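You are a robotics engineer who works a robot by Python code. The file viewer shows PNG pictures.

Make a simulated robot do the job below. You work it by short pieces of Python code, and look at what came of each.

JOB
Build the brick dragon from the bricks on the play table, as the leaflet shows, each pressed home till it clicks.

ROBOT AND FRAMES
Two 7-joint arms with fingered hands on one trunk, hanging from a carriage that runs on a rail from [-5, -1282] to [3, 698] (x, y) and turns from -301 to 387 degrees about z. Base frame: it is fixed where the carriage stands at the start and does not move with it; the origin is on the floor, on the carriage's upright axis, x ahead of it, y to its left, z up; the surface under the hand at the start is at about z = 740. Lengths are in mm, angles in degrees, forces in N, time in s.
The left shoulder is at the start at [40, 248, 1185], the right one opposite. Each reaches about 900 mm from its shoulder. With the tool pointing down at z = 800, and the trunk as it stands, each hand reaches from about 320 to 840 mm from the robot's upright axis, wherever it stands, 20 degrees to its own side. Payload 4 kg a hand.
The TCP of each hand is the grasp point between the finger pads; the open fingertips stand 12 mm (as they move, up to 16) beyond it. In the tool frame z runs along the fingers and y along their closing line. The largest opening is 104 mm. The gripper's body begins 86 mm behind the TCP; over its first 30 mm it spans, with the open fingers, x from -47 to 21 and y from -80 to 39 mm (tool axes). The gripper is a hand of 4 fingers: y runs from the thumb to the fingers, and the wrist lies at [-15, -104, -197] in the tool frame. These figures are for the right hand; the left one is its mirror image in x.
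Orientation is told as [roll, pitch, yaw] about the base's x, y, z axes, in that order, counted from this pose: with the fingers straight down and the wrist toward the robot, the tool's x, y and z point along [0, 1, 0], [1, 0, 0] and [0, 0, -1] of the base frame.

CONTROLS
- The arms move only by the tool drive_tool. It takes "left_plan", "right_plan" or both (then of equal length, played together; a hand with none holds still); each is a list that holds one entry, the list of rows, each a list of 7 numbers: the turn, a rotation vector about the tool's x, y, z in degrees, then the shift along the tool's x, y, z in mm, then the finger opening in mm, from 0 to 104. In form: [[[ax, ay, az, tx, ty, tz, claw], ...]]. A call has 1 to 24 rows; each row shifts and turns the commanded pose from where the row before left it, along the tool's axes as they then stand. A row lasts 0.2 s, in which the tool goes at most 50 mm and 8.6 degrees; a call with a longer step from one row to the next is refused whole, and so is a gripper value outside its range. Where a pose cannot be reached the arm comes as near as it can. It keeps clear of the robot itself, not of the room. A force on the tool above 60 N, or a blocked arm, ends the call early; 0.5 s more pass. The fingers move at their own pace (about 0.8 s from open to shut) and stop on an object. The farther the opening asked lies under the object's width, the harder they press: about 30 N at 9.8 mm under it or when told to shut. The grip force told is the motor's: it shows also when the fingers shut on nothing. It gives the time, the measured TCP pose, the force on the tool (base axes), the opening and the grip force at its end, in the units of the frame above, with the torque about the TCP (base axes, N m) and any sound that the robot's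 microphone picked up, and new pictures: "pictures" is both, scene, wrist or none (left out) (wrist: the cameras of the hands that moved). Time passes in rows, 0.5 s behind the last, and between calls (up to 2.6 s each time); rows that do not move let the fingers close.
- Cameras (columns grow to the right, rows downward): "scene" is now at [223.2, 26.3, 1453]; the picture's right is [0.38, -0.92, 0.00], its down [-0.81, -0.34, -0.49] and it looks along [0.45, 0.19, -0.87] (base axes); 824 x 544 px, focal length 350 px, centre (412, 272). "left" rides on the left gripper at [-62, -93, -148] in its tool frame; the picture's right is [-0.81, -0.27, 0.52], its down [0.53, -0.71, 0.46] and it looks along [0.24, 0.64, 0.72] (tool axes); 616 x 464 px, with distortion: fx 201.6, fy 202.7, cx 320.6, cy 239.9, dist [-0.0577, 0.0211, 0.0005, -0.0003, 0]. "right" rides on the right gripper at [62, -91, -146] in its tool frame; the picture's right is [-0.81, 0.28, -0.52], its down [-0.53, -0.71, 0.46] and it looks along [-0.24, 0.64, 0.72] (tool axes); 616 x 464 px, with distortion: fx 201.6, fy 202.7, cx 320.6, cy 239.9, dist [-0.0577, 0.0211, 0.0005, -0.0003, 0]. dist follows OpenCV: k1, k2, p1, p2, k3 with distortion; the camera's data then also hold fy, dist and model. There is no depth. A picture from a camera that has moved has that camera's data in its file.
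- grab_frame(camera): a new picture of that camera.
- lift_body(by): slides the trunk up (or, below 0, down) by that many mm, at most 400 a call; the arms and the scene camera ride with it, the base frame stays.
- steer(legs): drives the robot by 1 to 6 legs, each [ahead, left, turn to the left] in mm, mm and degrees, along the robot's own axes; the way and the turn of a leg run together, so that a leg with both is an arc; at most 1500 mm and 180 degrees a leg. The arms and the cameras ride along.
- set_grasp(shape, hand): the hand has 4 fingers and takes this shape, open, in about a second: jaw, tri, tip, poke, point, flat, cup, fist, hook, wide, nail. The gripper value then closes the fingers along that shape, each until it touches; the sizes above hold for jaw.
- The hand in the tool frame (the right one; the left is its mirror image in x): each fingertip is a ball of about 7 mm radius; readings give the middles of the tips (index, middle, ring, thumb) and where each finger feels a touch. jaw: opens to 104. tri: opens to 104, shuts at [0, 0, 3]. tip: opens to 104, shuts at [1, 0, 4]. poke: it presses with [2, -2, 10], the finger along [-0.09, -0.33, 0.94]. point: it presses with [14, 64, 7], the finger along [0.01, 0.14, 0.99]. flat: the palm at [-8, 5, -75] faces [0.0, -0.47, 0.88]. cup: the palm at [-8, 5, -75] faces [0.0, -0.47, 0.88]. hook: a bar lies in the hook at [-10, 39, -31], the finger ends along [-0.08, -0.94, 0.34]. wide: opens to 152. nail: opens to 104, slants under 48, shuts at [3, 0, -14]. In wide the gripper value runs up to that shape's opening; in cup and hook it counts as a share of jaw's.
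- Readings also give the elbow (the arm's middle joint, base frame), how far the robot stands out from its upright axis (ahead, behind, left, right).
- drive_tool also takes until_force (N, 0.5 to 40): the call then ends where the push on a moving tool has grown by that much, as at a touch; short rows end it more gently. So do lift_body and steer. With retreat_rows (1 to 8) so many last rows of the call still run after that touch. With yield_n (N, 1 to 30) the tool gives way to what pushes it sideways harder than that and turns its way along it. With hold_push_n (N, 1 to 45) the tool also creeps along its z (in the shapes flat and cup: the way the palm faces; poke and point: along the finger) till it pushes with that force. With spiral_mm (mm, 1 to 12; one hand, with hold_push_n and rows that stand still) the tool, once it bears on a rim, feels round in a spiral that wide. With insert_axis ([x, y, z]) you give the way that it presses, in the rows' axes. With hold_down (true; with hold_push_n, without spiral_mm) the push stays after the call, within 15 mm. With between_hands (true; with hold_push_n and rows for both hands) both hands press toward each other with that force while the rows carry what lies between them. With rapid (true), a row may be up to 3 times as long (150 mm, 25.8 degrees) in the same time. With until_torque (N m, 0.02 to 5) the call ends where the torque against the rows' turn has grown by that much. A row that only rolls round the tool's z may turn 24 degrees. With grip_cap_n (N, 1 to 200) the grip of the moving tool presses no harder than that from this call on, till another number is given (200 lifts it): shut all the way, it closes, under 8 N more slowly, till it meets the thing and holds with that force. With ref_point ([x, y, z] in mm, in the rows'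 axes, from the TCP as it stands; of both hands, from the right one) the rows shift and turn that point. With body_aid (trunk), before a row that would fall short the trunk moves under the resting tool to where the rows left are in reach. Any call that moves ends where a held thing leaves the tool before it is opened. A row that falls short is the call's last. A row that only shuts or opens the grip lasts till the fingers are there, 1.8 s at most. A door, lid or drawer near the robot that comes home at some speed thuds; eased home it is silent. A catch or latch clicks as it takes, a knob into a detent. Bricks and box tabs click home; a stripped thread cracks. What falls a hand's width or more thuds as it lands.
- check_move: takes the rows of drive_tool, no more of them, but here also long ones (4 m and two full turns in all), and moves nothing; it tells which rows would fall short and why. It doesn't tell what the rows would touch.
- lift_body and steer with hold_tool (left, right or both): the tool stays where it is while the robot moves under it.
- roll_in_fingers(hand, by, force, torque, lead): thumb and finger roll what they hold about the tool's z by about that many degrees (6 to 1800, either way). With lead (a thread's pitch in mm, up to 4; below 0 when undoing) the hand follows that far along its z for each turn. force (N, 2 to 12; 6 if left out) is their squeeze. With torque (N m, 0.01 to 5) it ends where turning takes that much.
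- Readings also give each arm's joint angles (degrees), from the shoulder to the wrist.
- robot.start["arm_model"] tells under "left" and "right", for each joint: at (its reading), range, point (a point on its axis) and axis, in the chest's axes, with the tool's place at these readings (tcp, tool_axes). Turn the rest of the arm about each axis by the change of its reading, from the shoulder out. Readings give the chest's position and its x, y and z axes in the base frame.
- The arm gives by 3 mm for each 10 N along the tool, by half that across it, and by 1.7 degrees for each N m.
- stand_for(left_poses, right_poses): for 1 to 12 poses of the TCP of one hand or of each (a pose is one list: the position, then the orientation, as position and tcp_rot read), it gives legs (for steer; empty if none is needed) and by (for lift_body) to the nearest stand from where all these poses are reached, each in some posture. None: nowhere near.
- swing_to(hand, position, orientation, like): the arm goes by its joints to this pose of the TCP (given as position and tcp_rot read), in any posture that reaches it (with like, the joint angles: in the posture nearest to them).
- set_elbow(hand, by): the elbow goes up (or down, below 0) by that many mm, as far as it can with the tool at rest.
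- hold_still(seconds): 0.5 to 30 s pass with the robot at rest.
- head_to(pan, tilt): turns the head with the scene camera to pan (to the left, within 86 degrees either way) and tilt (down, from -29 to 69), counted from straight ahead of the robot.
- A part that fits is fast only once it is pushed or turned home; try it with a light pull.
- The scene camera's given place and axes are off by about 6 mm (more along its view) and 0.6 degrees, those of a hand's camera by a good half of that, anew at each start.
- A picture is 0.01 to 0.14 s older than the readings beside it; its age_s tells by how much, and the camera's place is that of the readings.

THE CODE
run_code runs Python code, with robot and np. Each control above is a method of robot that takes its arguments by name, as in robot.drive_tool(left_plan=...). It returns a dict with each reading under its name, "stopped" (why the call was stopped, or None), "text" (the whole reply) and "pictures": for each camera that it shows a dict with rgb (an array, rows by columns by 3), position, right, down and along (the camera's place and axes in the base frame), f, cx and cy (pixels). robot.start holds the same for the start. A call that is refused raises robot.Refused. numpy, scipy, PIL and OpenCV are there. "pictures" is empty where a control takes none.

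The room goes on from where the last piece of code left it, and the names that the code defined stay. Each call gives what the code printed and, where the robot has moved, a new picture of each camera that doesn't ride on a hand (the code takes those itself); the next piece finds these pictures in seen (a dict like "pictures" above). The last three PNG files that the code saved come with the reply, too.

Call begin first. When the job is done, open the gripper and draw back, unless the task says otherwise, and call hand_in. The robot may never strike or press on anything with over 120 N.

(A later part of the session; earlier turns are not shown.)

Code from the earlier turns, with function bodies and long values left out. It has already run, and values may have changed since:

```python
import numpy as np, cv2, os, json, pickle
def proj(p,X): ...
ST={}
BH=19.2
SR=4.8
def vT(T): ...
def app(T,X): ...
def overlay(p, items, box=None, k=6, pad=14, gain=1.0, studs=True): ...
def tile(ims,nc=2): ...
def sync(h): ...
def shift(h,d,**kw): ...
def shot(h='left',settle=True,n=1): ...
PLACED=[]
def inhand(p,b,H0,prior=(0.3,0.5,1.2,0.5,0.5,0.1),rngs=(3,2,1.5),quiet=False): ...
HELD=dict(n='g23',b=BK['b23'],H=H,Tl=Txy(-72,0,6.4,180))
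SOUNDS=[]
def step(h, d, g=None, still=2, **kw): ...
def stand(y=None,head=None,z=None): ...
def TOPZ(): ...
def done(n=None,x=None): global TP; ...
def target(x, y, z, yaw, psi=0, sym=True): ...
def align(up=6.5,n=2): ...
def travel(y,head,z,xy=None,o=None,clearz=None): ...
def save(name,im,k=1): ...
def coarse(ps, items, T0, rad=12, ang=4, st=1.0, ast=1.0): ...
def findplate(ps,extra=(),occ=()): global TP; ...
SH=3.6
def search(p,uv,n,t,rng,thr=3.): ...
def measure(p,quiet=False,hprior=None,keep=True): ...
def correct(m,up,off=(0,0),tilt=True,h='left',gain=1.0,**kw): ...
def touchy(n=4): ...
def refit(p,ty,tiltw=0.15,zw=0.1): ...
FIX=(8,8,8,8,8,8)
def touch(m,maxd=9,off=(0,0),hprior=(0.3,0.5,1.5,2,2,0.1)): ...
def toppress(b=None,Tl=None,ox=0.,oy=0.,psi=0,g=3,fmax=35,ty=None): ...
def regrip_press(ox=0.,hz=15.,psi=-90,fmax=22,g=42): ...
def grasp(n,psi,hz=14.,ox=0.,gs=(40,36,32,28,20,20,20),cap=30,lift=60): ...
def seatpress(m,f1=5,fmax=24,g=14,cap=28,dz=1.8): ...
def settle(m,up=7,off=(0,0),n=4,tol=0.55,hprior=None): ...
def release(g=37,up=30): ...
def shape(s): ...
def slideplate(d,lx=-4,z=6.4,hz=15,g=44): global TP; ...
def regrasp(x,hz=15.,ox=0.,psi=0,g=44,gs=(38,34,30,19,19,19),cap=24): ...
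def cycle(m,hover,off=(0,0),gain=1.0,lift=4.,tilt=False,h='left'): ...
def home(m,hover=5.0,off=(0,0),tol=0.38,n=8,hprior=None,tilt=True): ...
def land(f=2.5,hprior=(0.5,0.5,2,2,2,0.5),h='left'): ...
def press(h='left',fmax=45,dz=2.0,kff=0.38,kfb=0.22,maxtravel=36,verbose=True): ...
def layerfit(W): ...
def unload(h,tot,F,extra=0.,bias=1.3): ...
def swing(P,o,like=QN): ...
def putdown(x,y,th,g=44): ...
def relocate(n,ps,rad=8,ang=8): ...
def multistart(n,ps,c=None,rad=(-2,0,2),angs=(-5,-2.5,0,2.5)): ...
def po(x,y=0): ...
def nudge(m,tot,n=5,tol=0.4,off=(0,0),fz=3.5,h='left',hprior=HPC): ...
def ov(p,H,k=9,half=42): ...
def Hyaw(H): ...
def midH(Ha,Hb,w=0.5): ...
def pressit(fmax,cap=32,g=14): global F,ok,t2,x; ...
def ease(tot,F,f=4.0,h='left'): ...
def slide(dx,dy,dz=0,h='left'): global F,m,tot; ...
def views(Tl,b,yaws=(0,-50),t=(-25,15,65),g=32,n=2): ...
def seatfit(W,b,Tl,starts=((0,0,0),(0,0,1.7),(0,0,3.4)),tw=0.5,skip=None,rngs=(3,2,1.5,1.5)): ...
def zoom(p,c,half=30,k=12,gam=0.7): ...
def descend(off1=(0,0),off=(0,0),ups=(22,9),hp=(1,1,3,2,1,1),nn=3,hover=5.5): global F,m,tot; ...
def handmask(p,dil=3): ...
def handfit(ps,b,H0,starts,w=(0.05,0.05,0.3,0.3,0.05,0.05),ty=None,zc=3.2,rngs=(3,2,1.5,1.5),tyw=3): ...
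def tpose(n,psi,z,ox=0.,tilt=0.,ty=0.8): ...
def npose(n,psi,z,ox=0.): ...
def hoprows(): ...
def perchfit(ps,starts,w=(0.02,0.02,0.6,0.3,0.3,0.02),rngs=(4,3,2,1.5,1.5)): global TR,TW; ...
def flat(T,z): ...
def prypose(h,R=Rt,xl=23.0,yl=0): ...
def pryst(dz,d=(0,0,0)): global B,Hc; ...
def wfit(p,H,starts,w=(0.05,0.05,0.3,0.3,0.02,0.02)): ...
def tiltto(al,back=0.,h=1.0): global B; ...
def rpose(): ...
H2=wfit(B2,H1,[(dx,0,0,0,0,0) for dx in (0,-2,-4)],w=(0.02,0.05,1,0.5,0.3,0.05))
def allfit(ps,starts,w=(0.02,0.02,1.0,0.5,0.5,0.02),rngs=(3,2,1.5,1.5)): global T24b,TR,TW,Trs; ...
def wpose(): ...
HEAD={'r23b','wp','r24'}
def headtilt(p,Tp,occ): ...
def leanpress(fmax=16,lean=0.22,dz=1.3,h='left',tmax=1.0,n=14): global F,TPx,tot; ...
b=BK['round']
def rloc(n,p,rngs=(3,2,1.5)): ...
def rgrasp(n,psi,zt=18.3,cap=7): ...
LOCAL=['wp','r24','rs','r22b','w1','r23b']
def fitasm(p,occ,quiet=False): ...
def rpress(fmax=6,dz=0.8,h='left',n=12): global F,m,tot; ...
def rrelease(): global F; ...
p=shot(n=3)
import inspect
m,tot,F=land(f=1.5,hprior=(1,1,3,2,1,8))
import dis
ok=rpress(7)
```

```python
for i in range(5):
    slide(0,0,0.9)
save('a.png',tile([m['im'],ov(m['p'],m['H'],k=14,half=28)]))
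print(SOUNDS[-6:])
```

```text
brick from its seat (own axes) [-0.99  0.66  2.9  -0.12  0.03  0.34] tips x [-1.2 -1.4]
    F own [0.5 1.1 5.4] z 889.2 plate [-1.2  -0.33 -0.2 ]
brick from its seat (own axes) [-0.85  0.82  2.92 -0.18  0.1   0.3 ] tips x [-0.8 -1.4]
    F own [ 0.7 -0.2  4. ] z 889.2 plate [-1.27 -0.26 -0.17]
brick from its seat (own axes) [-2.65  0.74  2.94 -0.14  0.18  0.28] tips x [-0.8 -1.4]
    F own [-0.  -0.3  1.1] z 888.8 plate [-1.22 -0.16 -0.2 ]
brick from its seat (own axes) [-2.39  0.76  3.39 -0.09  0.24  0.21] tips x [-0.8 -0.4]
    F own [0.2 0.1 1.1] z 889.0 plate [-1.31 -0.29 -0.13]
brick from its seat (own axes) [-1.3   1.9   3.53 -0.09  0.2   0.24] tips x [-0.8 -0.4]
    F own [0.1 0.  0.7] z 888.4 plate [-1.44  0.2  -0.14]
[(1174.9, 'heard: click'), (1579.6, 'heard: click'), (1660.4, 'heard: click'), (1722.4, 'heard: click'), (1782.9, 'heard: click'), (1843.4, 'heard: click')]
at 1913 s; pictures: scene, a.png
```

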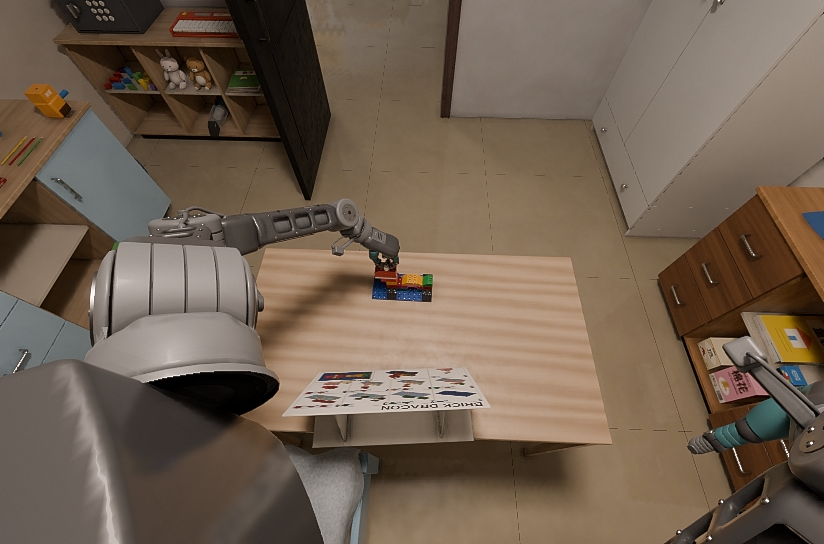

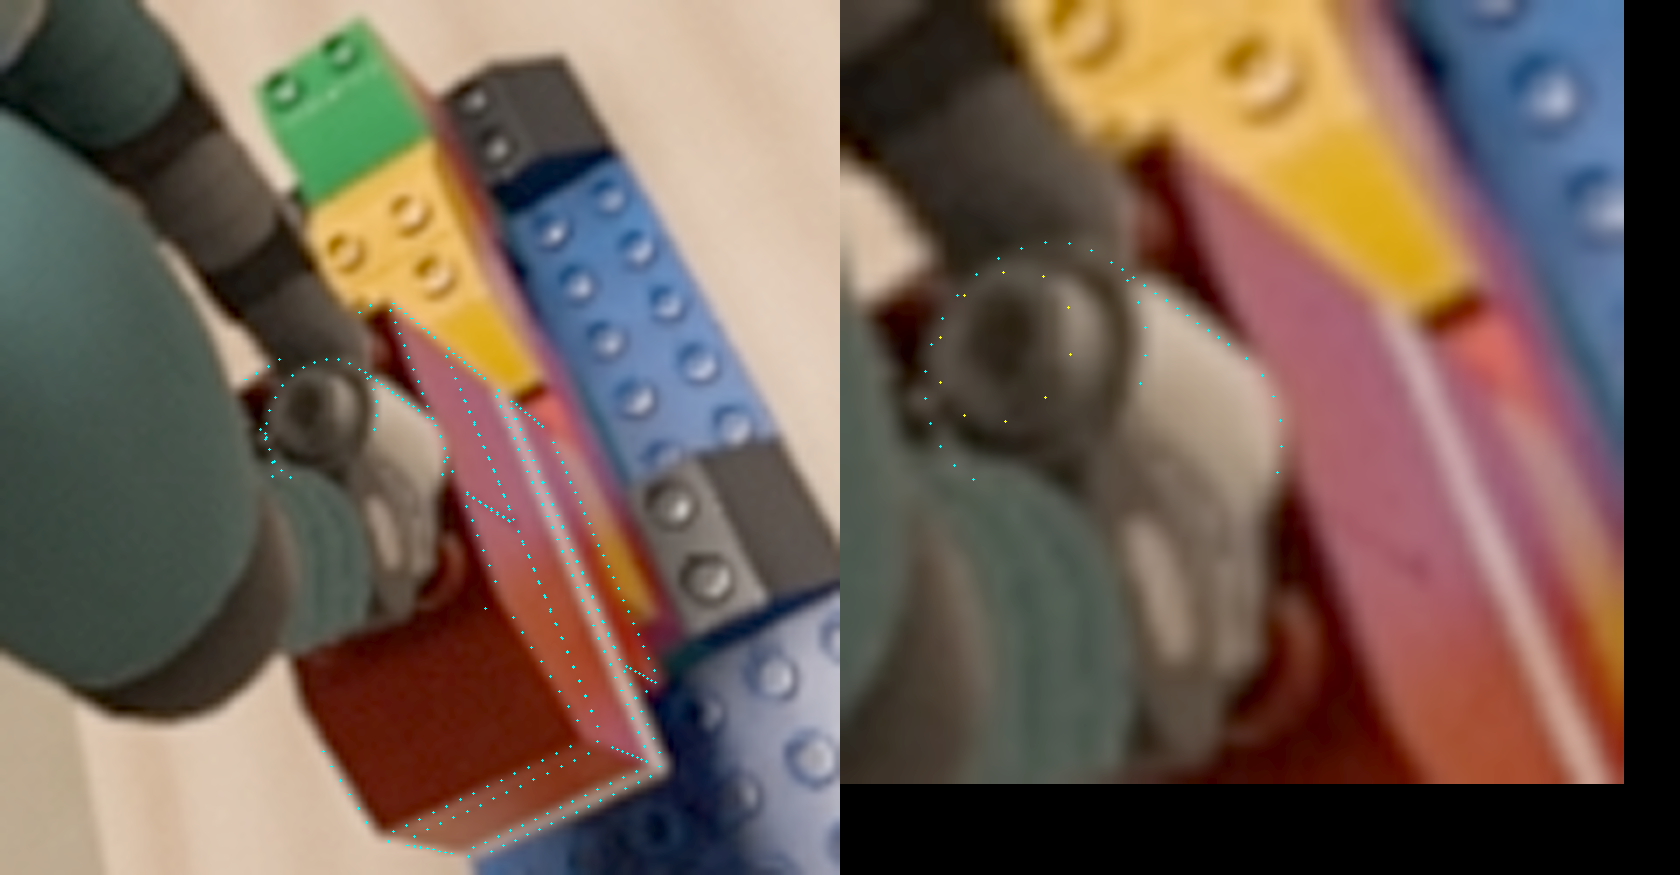

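```python
sync('left')
shift('left',[0,0,10],step=3,check=False)
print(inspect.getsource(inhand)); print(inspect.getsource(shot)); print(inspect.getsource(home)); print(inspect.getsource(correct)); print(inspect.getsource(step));print(FIX)
p=shot(n=6)
b=HELD['b']
print('H',vT(HELD['H']))
H2=inhand(p,b,HELD['H'],prior=(2,2,3,6,6,0.1))
print('H2',vT(H2))
save('a.png',tile([ov(p,HELD['H'],k=14,half=28),ov(p,H2,k=14,half=28)]))
```

```text
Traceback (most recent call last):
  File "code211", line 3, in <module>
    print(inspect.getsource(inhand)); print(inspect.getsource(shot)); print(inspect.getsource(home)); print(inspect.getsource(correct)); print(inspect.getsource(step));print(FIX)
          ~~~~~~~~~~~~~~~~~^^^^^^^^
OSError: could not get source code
at 1915 s; pictures: scene
```

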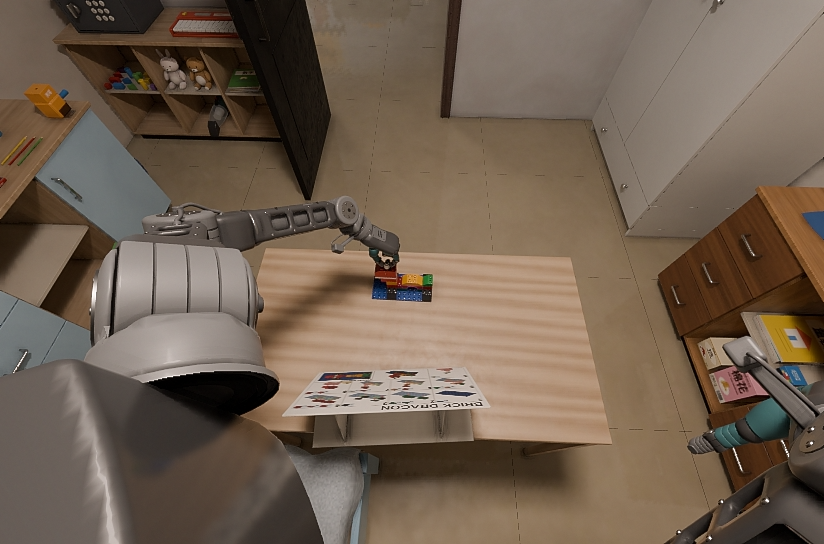

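```python
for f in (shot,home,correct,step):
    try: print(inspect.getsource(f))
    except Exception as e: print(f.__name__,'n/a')
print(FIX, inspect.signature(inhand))
p=shot(n=6)
b=HELD['b']
print('H',vT(HELD['H']))
H2=inhand(p,b,HELD['H'],prior=(2,2,3,6,6,0.1))
print('H2',vT(H2))
print(p['tips'],ST['left_touch'],ST['left_tcp_rot'])
save('a.png',tile([ov(p,HELD['H'],k=14,half=28),ov(p,H2,k=14,half=28)]))
```

```text
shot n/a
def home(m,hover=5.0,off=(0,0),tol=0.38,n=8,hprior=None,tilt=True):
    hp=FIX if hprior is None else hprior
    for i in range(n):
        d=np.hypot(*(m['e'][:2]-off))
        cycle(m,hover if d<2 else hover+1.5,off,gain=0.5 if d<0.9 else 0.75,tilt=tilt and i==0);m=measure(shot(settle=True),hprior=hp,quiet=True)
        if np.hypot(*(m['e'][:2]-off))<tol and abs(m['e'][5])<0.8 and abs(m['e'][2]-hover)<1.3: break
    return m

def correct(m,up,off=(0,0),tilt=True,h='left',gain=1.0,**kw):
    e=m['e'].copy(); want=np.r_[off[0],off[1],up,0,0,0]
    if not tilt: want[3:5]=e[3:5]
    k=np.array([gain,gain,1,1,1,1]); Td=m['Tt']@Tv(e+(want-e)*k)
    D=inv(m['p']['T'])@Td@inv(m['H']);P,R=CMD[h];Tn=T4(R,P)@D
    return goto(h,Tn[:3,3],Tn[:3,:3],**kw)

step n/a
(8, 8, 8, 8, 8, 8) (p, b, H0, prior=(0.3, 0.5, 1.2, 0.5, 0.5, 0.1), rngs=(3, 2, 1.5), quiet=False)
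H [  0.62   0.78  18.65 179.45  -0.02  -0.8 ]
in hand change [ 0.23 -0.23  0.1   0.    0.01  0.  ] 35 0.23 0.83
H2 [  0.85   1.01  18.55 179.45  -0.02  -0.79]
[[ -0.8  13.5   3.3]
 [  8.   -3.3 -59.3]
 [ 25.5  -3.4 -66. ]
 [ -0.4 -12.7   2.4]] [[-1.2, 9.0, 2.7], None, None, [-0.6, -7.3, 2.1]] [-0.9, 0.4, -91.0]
at 1915 s; pictures: scene, a.png
```

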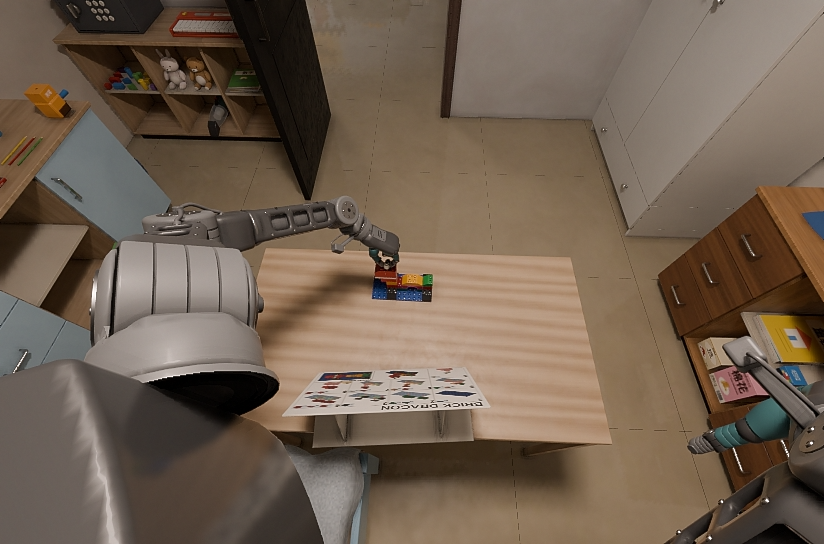

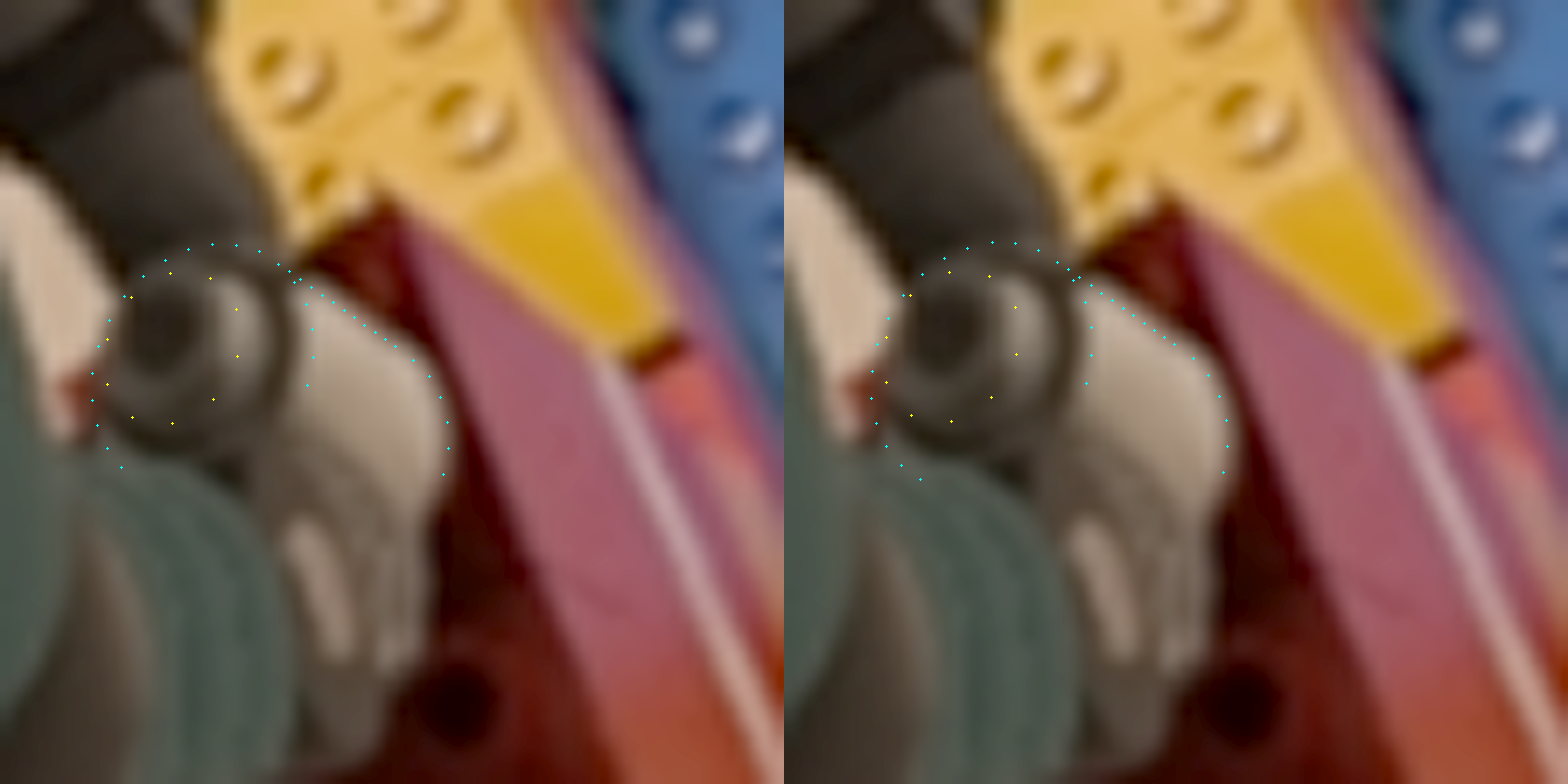

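```python
ims=[]
for pr in ((0.3,0.3,0.5,0.1,0.1,8),(0.3,0.3,2,0.05,0.05,8),(0.1,0.1,0.1,0.03,0.03,8)):
    H2=inhand(p,b,HELD['H'],prior=pr)
    print('H2',vT(H2))
    ims.append(ov(p,H2,k=14,half=22))
uv=np.array(proj(p,app(p['T']@HELD['H'],np.array([[0,0,10.]])))).ravel()
print(uv, b)
save('a.png',tile(ims))
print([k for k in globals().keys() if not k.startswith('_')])
```

```text
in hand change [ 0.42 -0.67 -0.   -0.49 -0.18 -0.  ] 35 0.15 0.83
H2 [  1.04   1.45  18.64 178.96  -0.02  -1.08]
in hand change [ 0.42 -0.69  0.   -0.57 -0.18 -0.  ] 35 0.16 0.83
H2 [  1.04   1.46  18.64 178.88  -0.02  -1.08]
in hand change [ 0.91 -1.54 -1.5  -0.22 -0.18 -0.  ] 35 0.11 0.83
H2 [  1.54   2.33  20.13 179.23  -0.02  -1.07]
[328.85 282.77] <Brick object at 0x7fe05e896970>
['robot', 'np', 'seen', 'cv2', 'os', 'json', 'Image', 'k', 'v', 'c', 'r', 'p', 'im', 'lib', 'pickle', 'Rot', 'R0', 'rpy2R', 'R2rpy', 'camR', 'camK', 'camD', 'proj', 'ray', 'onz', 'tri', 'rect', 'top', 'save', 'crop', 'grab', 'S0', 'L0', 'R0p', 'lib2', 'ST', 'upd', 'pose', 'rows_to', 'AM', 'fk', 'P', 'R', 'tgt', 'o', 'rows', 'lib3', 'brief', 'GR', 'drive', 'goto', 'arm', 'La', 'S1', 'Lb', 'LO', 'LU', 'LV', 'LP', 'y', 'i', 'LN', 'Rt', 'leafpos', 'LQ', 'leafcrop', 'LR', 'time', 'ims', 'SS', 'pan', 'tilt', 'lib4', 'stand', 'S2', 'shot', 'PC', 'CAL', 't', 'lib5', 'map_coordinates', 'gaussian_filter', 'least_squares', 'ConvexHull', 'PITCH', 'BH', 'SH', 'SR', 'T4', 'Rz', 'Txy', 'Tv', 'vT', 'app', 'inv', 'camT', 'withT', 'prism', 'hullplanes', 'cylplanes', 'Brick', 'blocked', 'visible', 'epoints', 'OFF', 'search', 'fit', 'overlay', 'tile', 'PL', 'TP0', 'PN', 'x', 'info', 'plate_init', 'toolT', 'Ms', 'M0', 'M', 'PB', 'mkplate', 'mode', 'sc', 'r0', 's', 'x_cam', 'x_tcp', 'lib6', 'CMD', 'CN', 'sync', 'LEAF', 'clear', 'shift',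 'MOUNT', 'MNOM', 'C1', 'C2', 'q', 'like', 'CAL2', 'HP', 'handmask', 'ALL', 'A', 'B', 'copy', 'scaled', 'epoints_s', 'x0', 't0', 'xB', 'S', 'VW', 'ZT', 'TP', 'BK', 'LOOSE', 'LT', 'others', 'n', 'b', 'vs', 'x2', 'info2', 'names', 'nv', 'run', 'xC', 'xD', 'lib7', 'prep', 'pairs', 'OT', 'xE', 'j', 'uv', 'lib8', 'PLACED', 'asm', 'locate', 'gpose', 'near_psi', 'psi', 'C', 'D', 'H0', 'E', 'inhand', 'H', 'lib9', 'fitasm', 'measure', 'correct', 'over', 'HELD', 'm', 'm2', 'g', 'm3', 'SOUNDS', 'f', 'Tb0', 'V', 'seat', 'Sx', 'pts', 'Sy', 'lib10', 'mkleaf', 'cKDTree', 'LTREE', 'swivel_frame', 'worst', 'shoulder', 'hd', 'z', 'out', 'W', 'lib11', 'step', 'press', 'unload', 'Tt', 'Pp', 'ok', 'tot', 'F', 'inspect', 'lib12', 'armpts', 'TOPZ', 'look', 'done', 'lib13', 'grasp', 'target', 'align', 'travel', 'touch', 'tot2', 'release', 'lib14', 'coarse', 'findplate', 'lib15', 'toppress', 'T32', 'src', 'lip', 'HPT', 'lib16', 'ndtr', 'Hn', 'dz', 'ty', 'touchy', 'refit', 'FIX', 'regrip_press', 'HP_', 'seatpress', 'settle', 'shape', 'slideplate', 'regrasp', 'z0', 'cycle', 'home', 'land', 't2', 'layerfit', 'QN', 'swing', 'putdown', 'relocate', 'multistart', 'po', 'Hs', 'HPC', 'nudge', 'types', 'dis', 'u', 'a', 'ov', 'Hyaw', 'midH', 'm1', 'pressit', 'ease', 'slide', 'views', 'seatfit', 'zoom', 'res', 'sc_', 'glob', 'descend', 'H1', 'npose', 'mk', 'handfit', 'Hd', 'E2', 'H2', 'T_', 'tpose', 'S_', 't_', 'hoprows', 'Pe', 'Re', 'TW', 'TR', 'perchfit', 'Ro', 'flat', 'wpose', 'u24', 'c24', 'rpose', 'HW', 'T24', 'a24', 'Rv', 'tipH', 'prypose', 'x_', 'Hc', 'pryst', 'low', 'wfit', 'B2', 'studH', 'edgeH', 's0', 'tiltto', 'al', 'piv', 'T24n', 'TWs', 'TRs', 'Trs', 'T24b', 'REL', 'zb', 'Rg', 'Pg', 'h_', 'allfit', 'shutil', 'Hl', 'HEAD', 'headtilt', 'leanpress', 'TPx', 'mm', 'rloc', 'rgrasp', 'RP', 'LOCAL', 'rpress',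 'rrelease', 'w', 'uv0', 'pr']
at 1915 s; pictures: a.png
```

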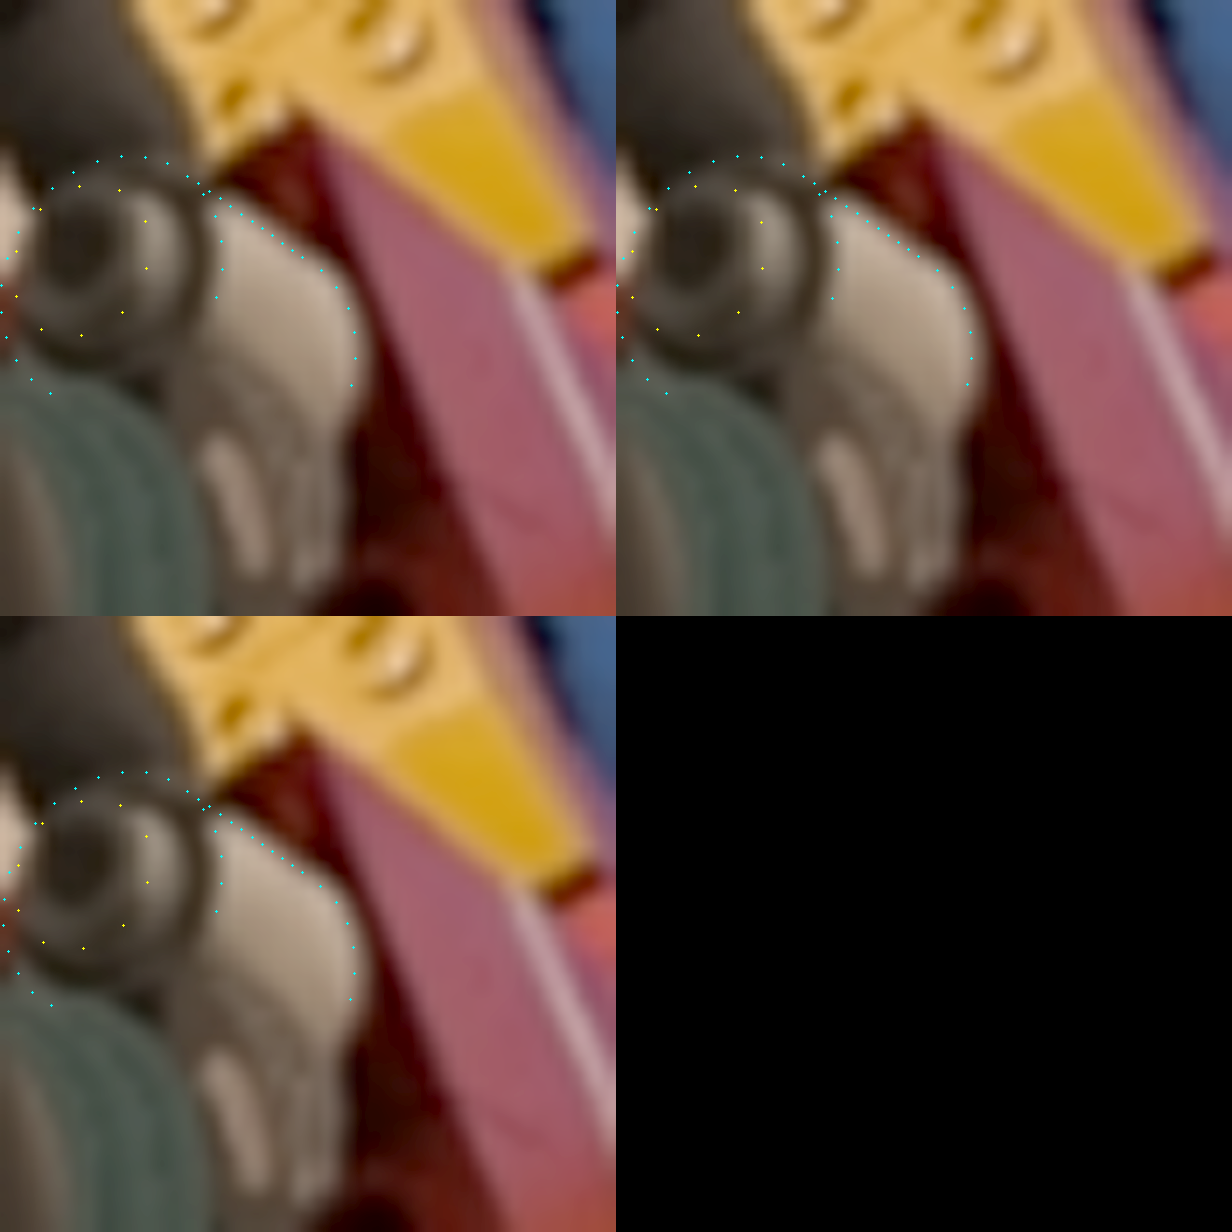

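```python
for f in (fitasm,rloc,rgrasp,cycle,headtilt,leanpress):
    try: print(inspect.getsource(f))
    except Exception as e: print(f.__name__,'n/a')
print(SH,SR,BH,LOCAL,HEAD)
for q_ in PLACED[-5:]: print(q_[0],vT(q_[2]) if len(q_)>2 else q_)
m=measure(p,hprior=(0.3,0.3,2,0.1,0.1,8))
S_=[(q_[1],m['Tp']@q_[2],[]) for q_ in PLACED[-3:]]
box=(int(uv[0])-30,int(uv[1])-30,int(uv[0])+50,int(uv[1])+60)
save('a.png',tile([overlay(p,S_,box=box,k=11,gain=2.2),overlay(p,[],box=box,k=11,gain=2.2)]))
```

```text
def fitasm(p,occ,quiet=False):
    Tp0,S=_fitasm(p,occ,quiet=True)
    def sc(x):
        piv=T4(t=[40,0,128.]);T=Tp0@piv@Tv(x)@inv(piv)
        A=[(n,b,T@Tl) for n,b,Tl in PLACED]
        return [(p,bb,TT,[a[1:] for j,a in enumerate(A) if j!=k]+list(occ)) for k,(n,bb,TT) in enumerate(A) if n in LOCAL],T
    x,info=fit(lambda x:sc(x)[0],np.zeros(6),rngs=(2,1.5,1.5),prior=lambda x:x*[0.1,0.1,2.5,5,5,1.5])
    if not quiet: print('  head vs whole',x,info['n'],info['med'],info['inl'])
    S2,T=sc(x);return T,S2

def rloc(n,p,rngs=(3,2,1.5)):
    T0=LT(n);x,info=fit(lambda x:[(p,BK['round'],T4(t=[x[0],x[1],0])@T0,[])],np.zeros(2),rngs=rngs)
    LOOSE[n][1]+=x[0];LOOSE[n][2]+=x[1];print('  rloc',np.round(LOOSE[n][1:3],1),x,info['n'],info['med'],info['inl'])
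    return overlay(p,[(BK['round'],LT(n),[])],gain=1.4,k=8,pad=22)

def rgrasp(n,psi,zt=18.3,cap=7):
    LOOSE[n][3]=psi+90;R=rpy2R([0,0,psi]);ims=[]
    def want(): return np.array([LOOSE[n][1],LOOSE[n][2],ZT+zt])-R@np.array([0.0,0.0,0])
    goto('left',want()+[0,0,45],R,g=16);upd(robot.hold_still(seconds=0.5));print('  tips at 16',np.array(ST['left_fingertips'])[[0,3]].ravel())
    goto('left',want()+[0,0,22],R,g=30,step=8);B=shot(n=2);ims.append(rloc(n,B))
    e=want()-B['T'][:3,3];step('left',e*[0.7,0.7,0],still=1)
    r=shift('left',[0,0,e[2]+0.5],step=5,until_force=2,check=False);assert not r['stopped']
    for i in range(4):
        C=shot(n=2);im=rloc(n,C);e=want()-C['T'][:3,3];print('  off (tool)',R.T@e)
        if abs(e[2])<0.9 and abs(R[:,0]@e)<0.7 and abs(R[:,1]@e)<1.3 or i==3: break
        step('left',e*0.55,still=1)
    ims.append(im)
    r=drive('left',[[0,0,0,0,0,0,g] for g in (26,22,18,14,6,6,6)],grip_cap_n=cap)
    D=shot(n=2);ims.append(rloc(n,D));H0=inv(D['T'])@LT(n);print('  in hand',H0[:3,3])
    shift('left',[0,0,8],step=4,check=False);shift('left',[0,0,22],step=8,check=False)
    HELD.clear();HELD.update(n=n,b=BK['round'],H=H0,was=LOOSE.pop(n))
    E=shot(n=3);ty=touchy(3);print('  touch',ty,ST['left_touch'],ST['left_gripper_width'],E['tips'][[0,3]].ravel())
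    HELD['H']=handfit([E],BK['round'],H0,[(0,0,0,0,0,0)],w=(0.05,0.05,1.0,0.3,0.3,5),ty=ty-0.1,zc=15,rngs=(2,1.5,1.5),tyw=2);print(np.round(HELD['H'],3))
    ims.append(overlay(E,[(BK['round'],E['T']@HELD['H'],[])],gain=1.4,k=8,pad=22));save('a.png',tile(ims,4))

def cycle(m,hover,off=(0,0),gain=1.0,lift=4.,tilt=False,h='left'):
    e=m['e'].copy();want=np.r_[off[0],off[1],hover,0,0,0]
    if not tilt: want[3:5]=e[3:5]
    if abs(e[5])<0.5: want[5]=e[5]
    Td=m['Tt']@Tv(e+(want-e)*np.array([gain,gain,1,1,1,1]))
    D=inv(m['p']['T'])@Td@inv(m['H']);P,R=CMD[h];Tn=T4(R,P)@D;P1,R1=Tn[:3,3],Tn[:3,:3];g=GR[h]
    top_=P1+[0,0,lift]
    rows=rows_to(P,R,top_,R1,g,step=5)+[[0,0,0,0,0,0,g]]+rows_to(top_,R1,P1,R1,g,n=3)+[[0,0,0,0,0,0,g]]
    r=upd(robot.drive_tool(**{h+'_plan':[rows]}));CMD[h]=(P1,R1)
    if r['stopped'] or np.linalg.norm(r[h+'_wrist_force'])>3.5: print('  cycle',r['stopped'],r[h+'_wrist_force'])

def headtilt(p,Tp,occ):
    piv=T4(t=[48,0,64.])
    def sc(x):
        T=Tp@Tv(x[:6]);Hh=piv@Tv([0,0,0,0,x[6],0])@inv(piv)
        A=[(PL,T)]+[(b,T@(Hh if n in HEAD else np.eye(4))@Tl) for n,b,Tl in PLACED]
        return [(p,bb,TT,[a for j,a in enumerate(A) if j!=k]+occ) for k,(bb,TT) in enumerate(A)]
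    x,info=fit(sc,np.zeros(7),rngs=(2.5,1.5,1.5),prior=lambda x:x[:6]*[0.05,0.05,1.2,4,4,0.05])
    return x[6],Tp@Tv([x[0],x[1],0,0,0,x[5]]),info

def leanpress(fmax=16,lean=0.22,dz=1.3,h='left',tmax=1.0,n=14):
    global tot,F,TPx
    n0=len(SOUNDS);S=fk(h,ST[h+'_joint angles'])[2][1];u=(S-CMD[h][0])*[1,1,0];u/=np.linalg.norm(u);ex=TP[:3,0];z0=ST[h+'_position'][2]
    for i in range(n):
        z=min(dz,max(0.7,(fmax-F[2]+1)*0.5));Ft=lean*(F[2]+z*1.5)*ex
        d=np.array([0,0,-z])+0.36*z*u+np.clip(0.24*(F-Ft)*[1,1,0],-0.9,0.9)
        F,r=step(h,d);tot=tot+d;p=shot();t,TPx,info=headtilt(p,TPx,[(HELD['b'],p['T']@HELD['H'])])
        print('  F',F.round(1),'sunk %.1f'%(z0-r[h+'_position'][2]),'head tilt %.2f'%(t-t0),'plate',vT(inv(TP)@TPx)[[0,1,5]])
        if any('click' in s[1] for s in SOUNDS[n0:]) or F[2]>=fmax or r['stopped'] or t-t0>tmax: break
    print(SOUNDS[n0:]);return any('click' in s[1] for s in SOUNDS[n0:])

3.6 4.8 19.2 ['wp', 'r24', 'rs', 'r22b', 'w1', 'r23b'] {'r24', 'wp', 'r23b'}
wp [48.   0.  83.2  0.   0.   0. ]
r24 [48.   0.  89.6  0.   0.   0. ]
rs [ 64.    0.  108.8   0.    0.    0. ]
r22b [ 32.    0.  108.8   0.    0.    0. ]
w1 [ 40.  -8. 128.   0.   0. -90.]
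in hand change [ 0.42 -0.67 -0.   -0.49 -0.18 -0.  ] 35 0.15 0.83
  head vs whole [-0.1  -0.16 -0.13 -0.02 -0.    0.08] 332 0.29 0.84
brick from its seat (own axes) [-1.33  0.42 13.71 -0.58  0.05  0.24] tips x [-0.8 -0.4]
at 1915 s; pictures: a.png
```

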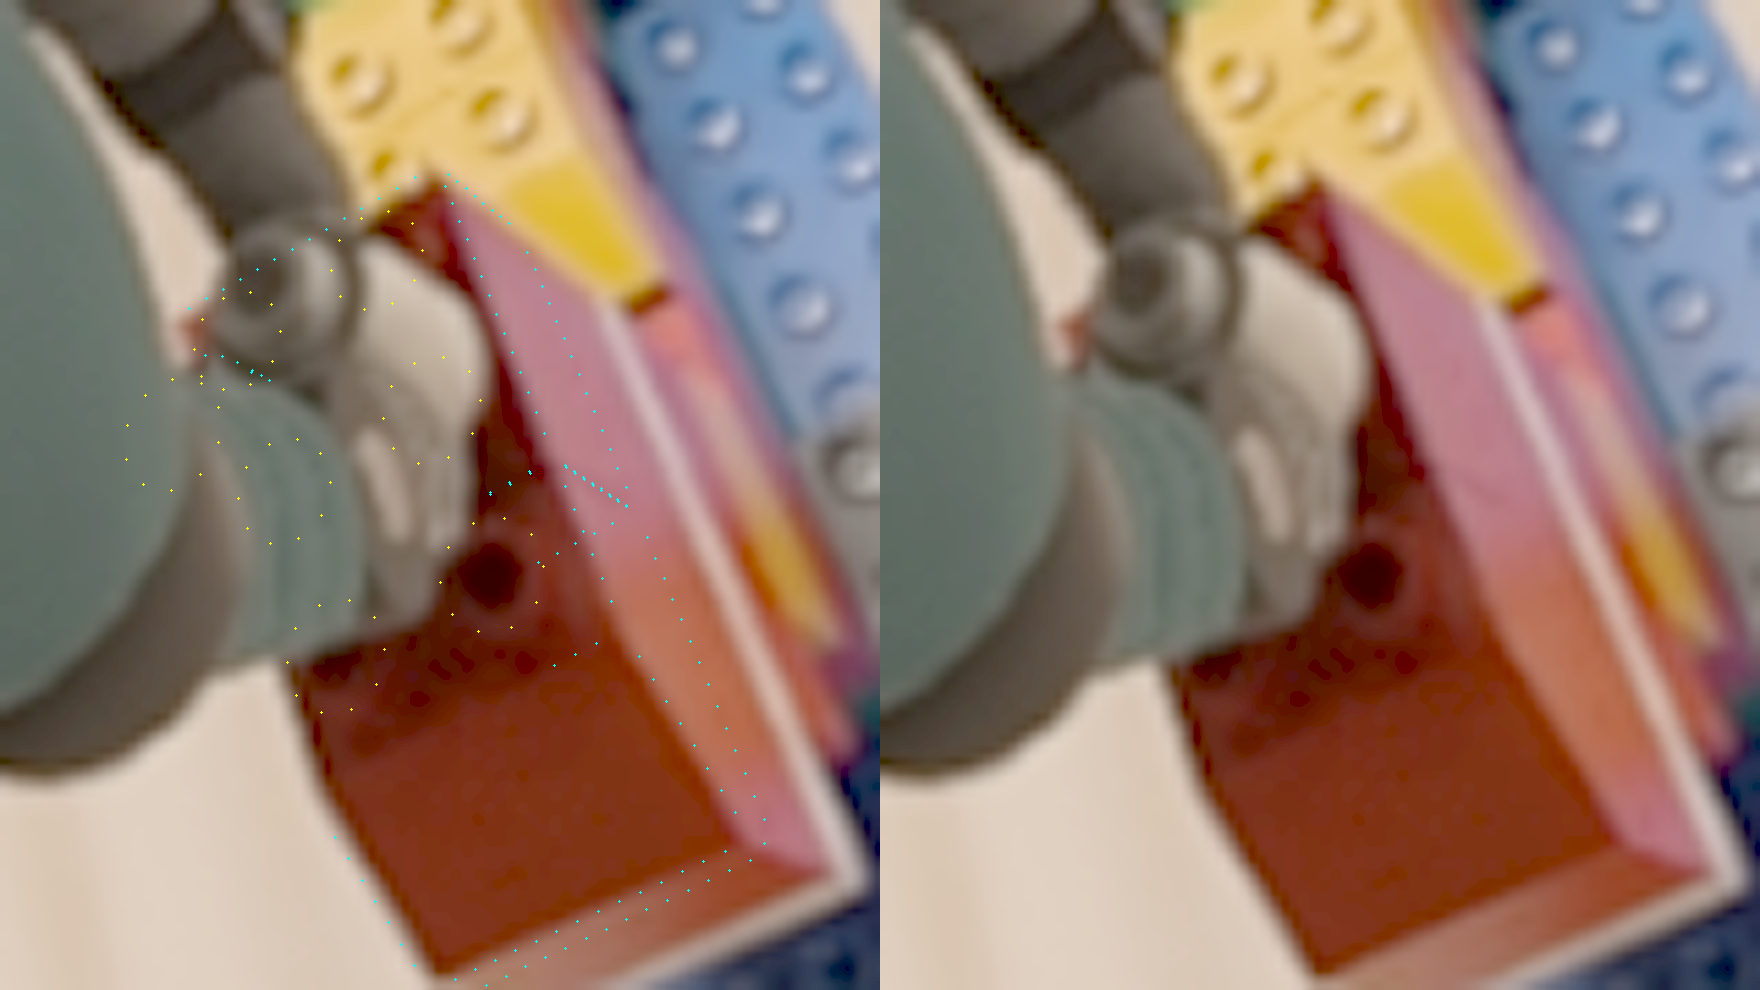

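```python
HELD['H']=m['H'].copy()
m=measure(p,hprior=FIX,quiet=True)
m=home(m,hover=5.2,off=(-0.3,-0.5),n=7,tol=0.4,tilt=False)
m,tot,F=land(f=1.5,hprior=FIX)
print(m['e'],F)
```

```text
brick from its seat (own axes) [-1.33  0.41 13.71 -0.58  0.05  0.24] tips x [-0.8 -0.4]
brick from its seat (own axes) [-0.53  0.15  5.65 -0.56  0.04  0.28] tips x [-0.8 -1. ]
brick from its seat (own axes) [-0.87 -0.65  4.82 -0.6   0.03  0.2 ] tips x [-0.8 -1.1]
brick from its seat (own axes) [-0.79 -0.17  5.97 -0.56  0.04  0.22] tips x [-0.8 -1.1]
brick from its seat (own axes) [-1.08 -0.14  4.61 -0.59  0.04  0.24] tips x [-0.8 -1.1]
brick from its seat (own axes) [ 0.2  -0.47  5.44 -0.48  0.06  0.32] tips x [-0.8 -1.1]
brick from its seat (own axes) [-0.81 -0.18  4.55 -0.59  0.02  0.21] tips x [-0.8 -1.1]
brick from its seat (own axes) [-0.35 -0.42  5.72 -0.58  0.02  0.31] tips x [-0.8 -1.1]
  landed after -3.2 [-0.2  0.3  2.6]
in hand change [-0.02 -0.01 -0.   -0.   -0.    0.  ] 33 0.3 0.79
  head vs whole [-0.08 -0.12 -0.12 -0.05 -0.01  0.04] 320 0.25 0.88
brick from its seat (own axes) [ 0.6  -0.17  3.19 -0.62  0.07  0.26] tips x [-0.8  0.2]
[ 0.6  -0.17  3.19 -0.62  0.07  0.26] [-0.22  0.27  2.65]
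at 1931 s; pictures: scene, b.png
```

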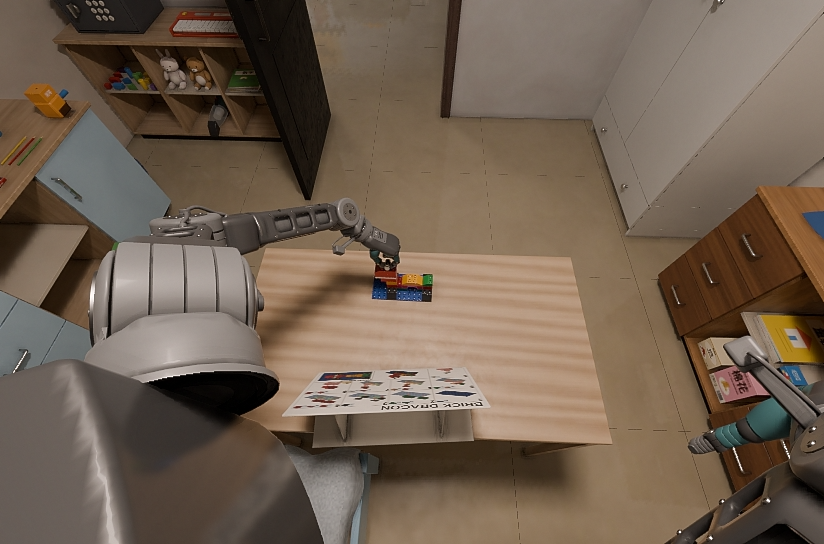

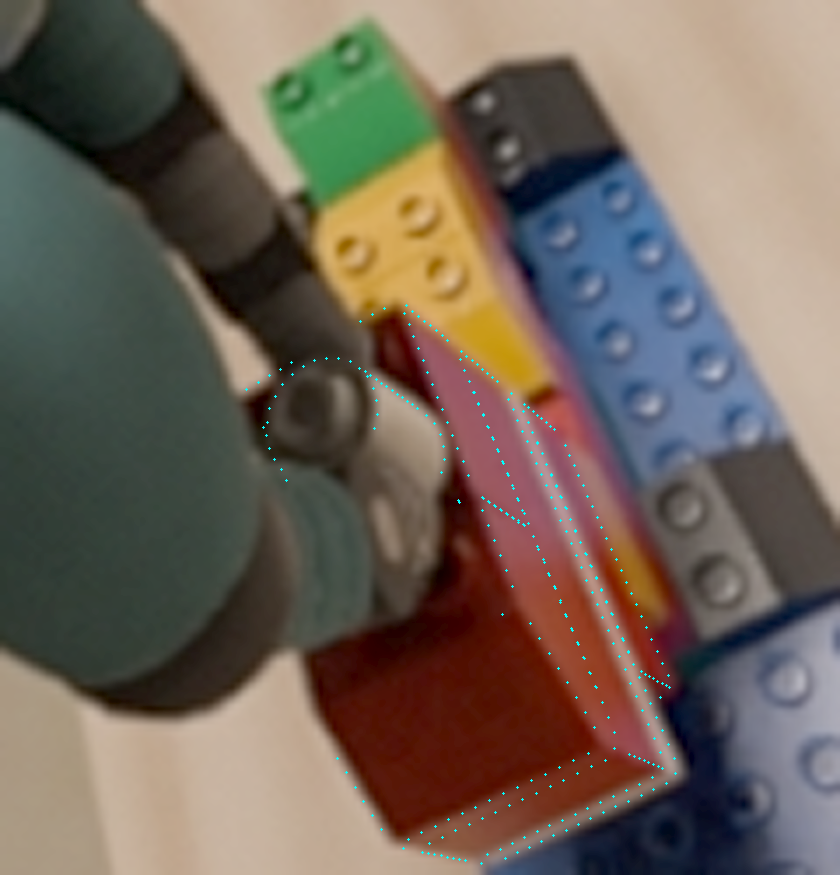

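```python
ok=rpress(7)
print(ok)
```

```text
F own [-0.2  0.5  3.8] sunk 0.3 brick from its seat (own axes) [ 0.39 -0.32  2.95 -0.65  0.04  0.22] tips x [-0.8  0.2]
  F own [-0.4  0.8  4. ] sunk 0.3 brick from its seat (own axes) [ 0.39 -0.35  2.93 -0.65 -0.02  0.24] tips x [-0.8  0.2]
  F own [-0.8  1.3  6.5] sunk 1.3 brick from its seat (own axes) [ 0.41 -0.51  2.49 -0.65 -0.16  0.2 ] tips x [-0.8  0.2]
  F own [-1.1  1.1  6.8] sunk 1.4 brick from its seat (own axes) [ 0.2  -0.61  2.37 -0.65 -0.24  0.21] tips x [-0.8 -0.6]
  F own [-1.3  1.8  9.1] sunk 2.0 brick from its seat (own axes) [-0.04 -0.56  1.82 -0.63 -0.58  0.32] tips x [-0.8 -0.6]
[] [[-1.4, 8.0, 2.7], None, None, [-0.8, -7.5, 1.5]]
False
at 1937 s; pictures: scene, a.png
```

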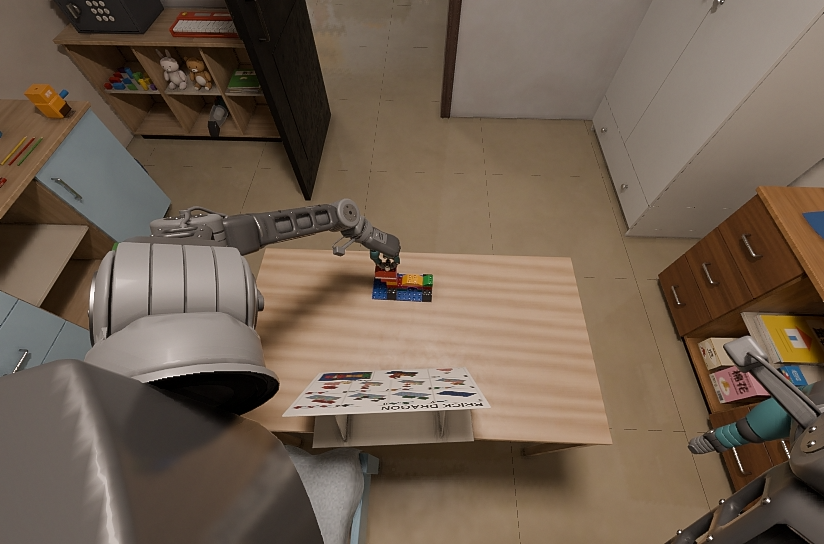

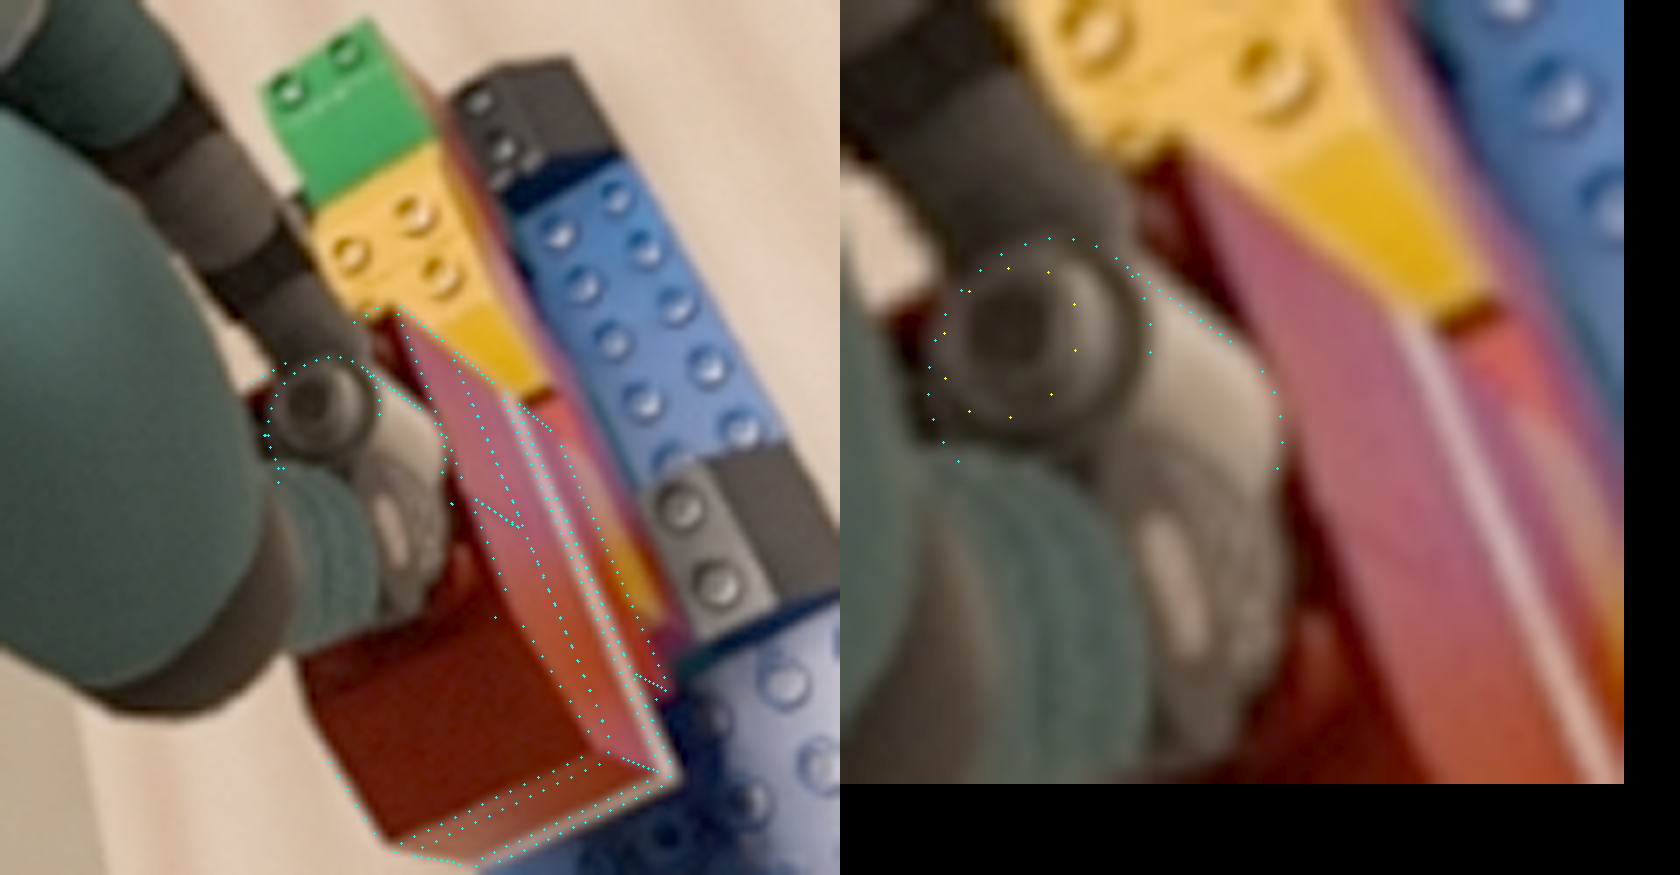

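```python
n0=len(SOUNDS)
for i in range(4):
    Fo=m['Tt'][:3,:3].T@F
    d_=np.clip(0.25*Fo[:2],-0.45,0.45)
    if np.hypot(*Fo[:2])<0.5: break
    slide(d_[0],d_[1],np.clip(0.3*(F[2]-8.5),-0.5,0.5))
    if SOUNDS[n0:]: break
print(SOUNDS[n0:],ST['left_touch'])
save('a.png',tile([m['im'],ov(m['p'],m['H'],k=14,half=28)]))
```

```text
brick from its seat (own axes) [ 0.12 -0.62  1.77 -0.65 -0.09  0.28] tips x [-0.8 -0.6]
    F own [-1.6  0.5  9.7] z 886.9 plate [-1.67 -0.42 -0.24]
brick from its seat (own axes) [-0.13 -0.56  0.33 -0.6  -0.16  0.24] tips x [-0.8 -0.6]
    F own [ 0.6 -1.   2.3] z 885.7 plate [-0.03 -0.5  -0.12]
brick from its seat (own axes) [ 0.09 -0.78  0.22 -0.62 -0.14  0.25] tips x [-0.8 -0.4]
    F own [ 0.8 -0.7  3.7] z 885.4 plate [-0.19 -0.53 -0.14]
brick from its seat (own axes) [ 0.05 -0.83  0.21 -0.62 -0.12  0.23] tips x [-0.8 -0.4]
    F own [ 0.4 -1.2  3. ] z 885.2 plate [-0.16 -0.52 -0.11]
[] [[-1.3, 9.0, 2.9], None, None, [0.6, -7.1, 2.0]]
at 1942 s; pictures: scene, a.png
```

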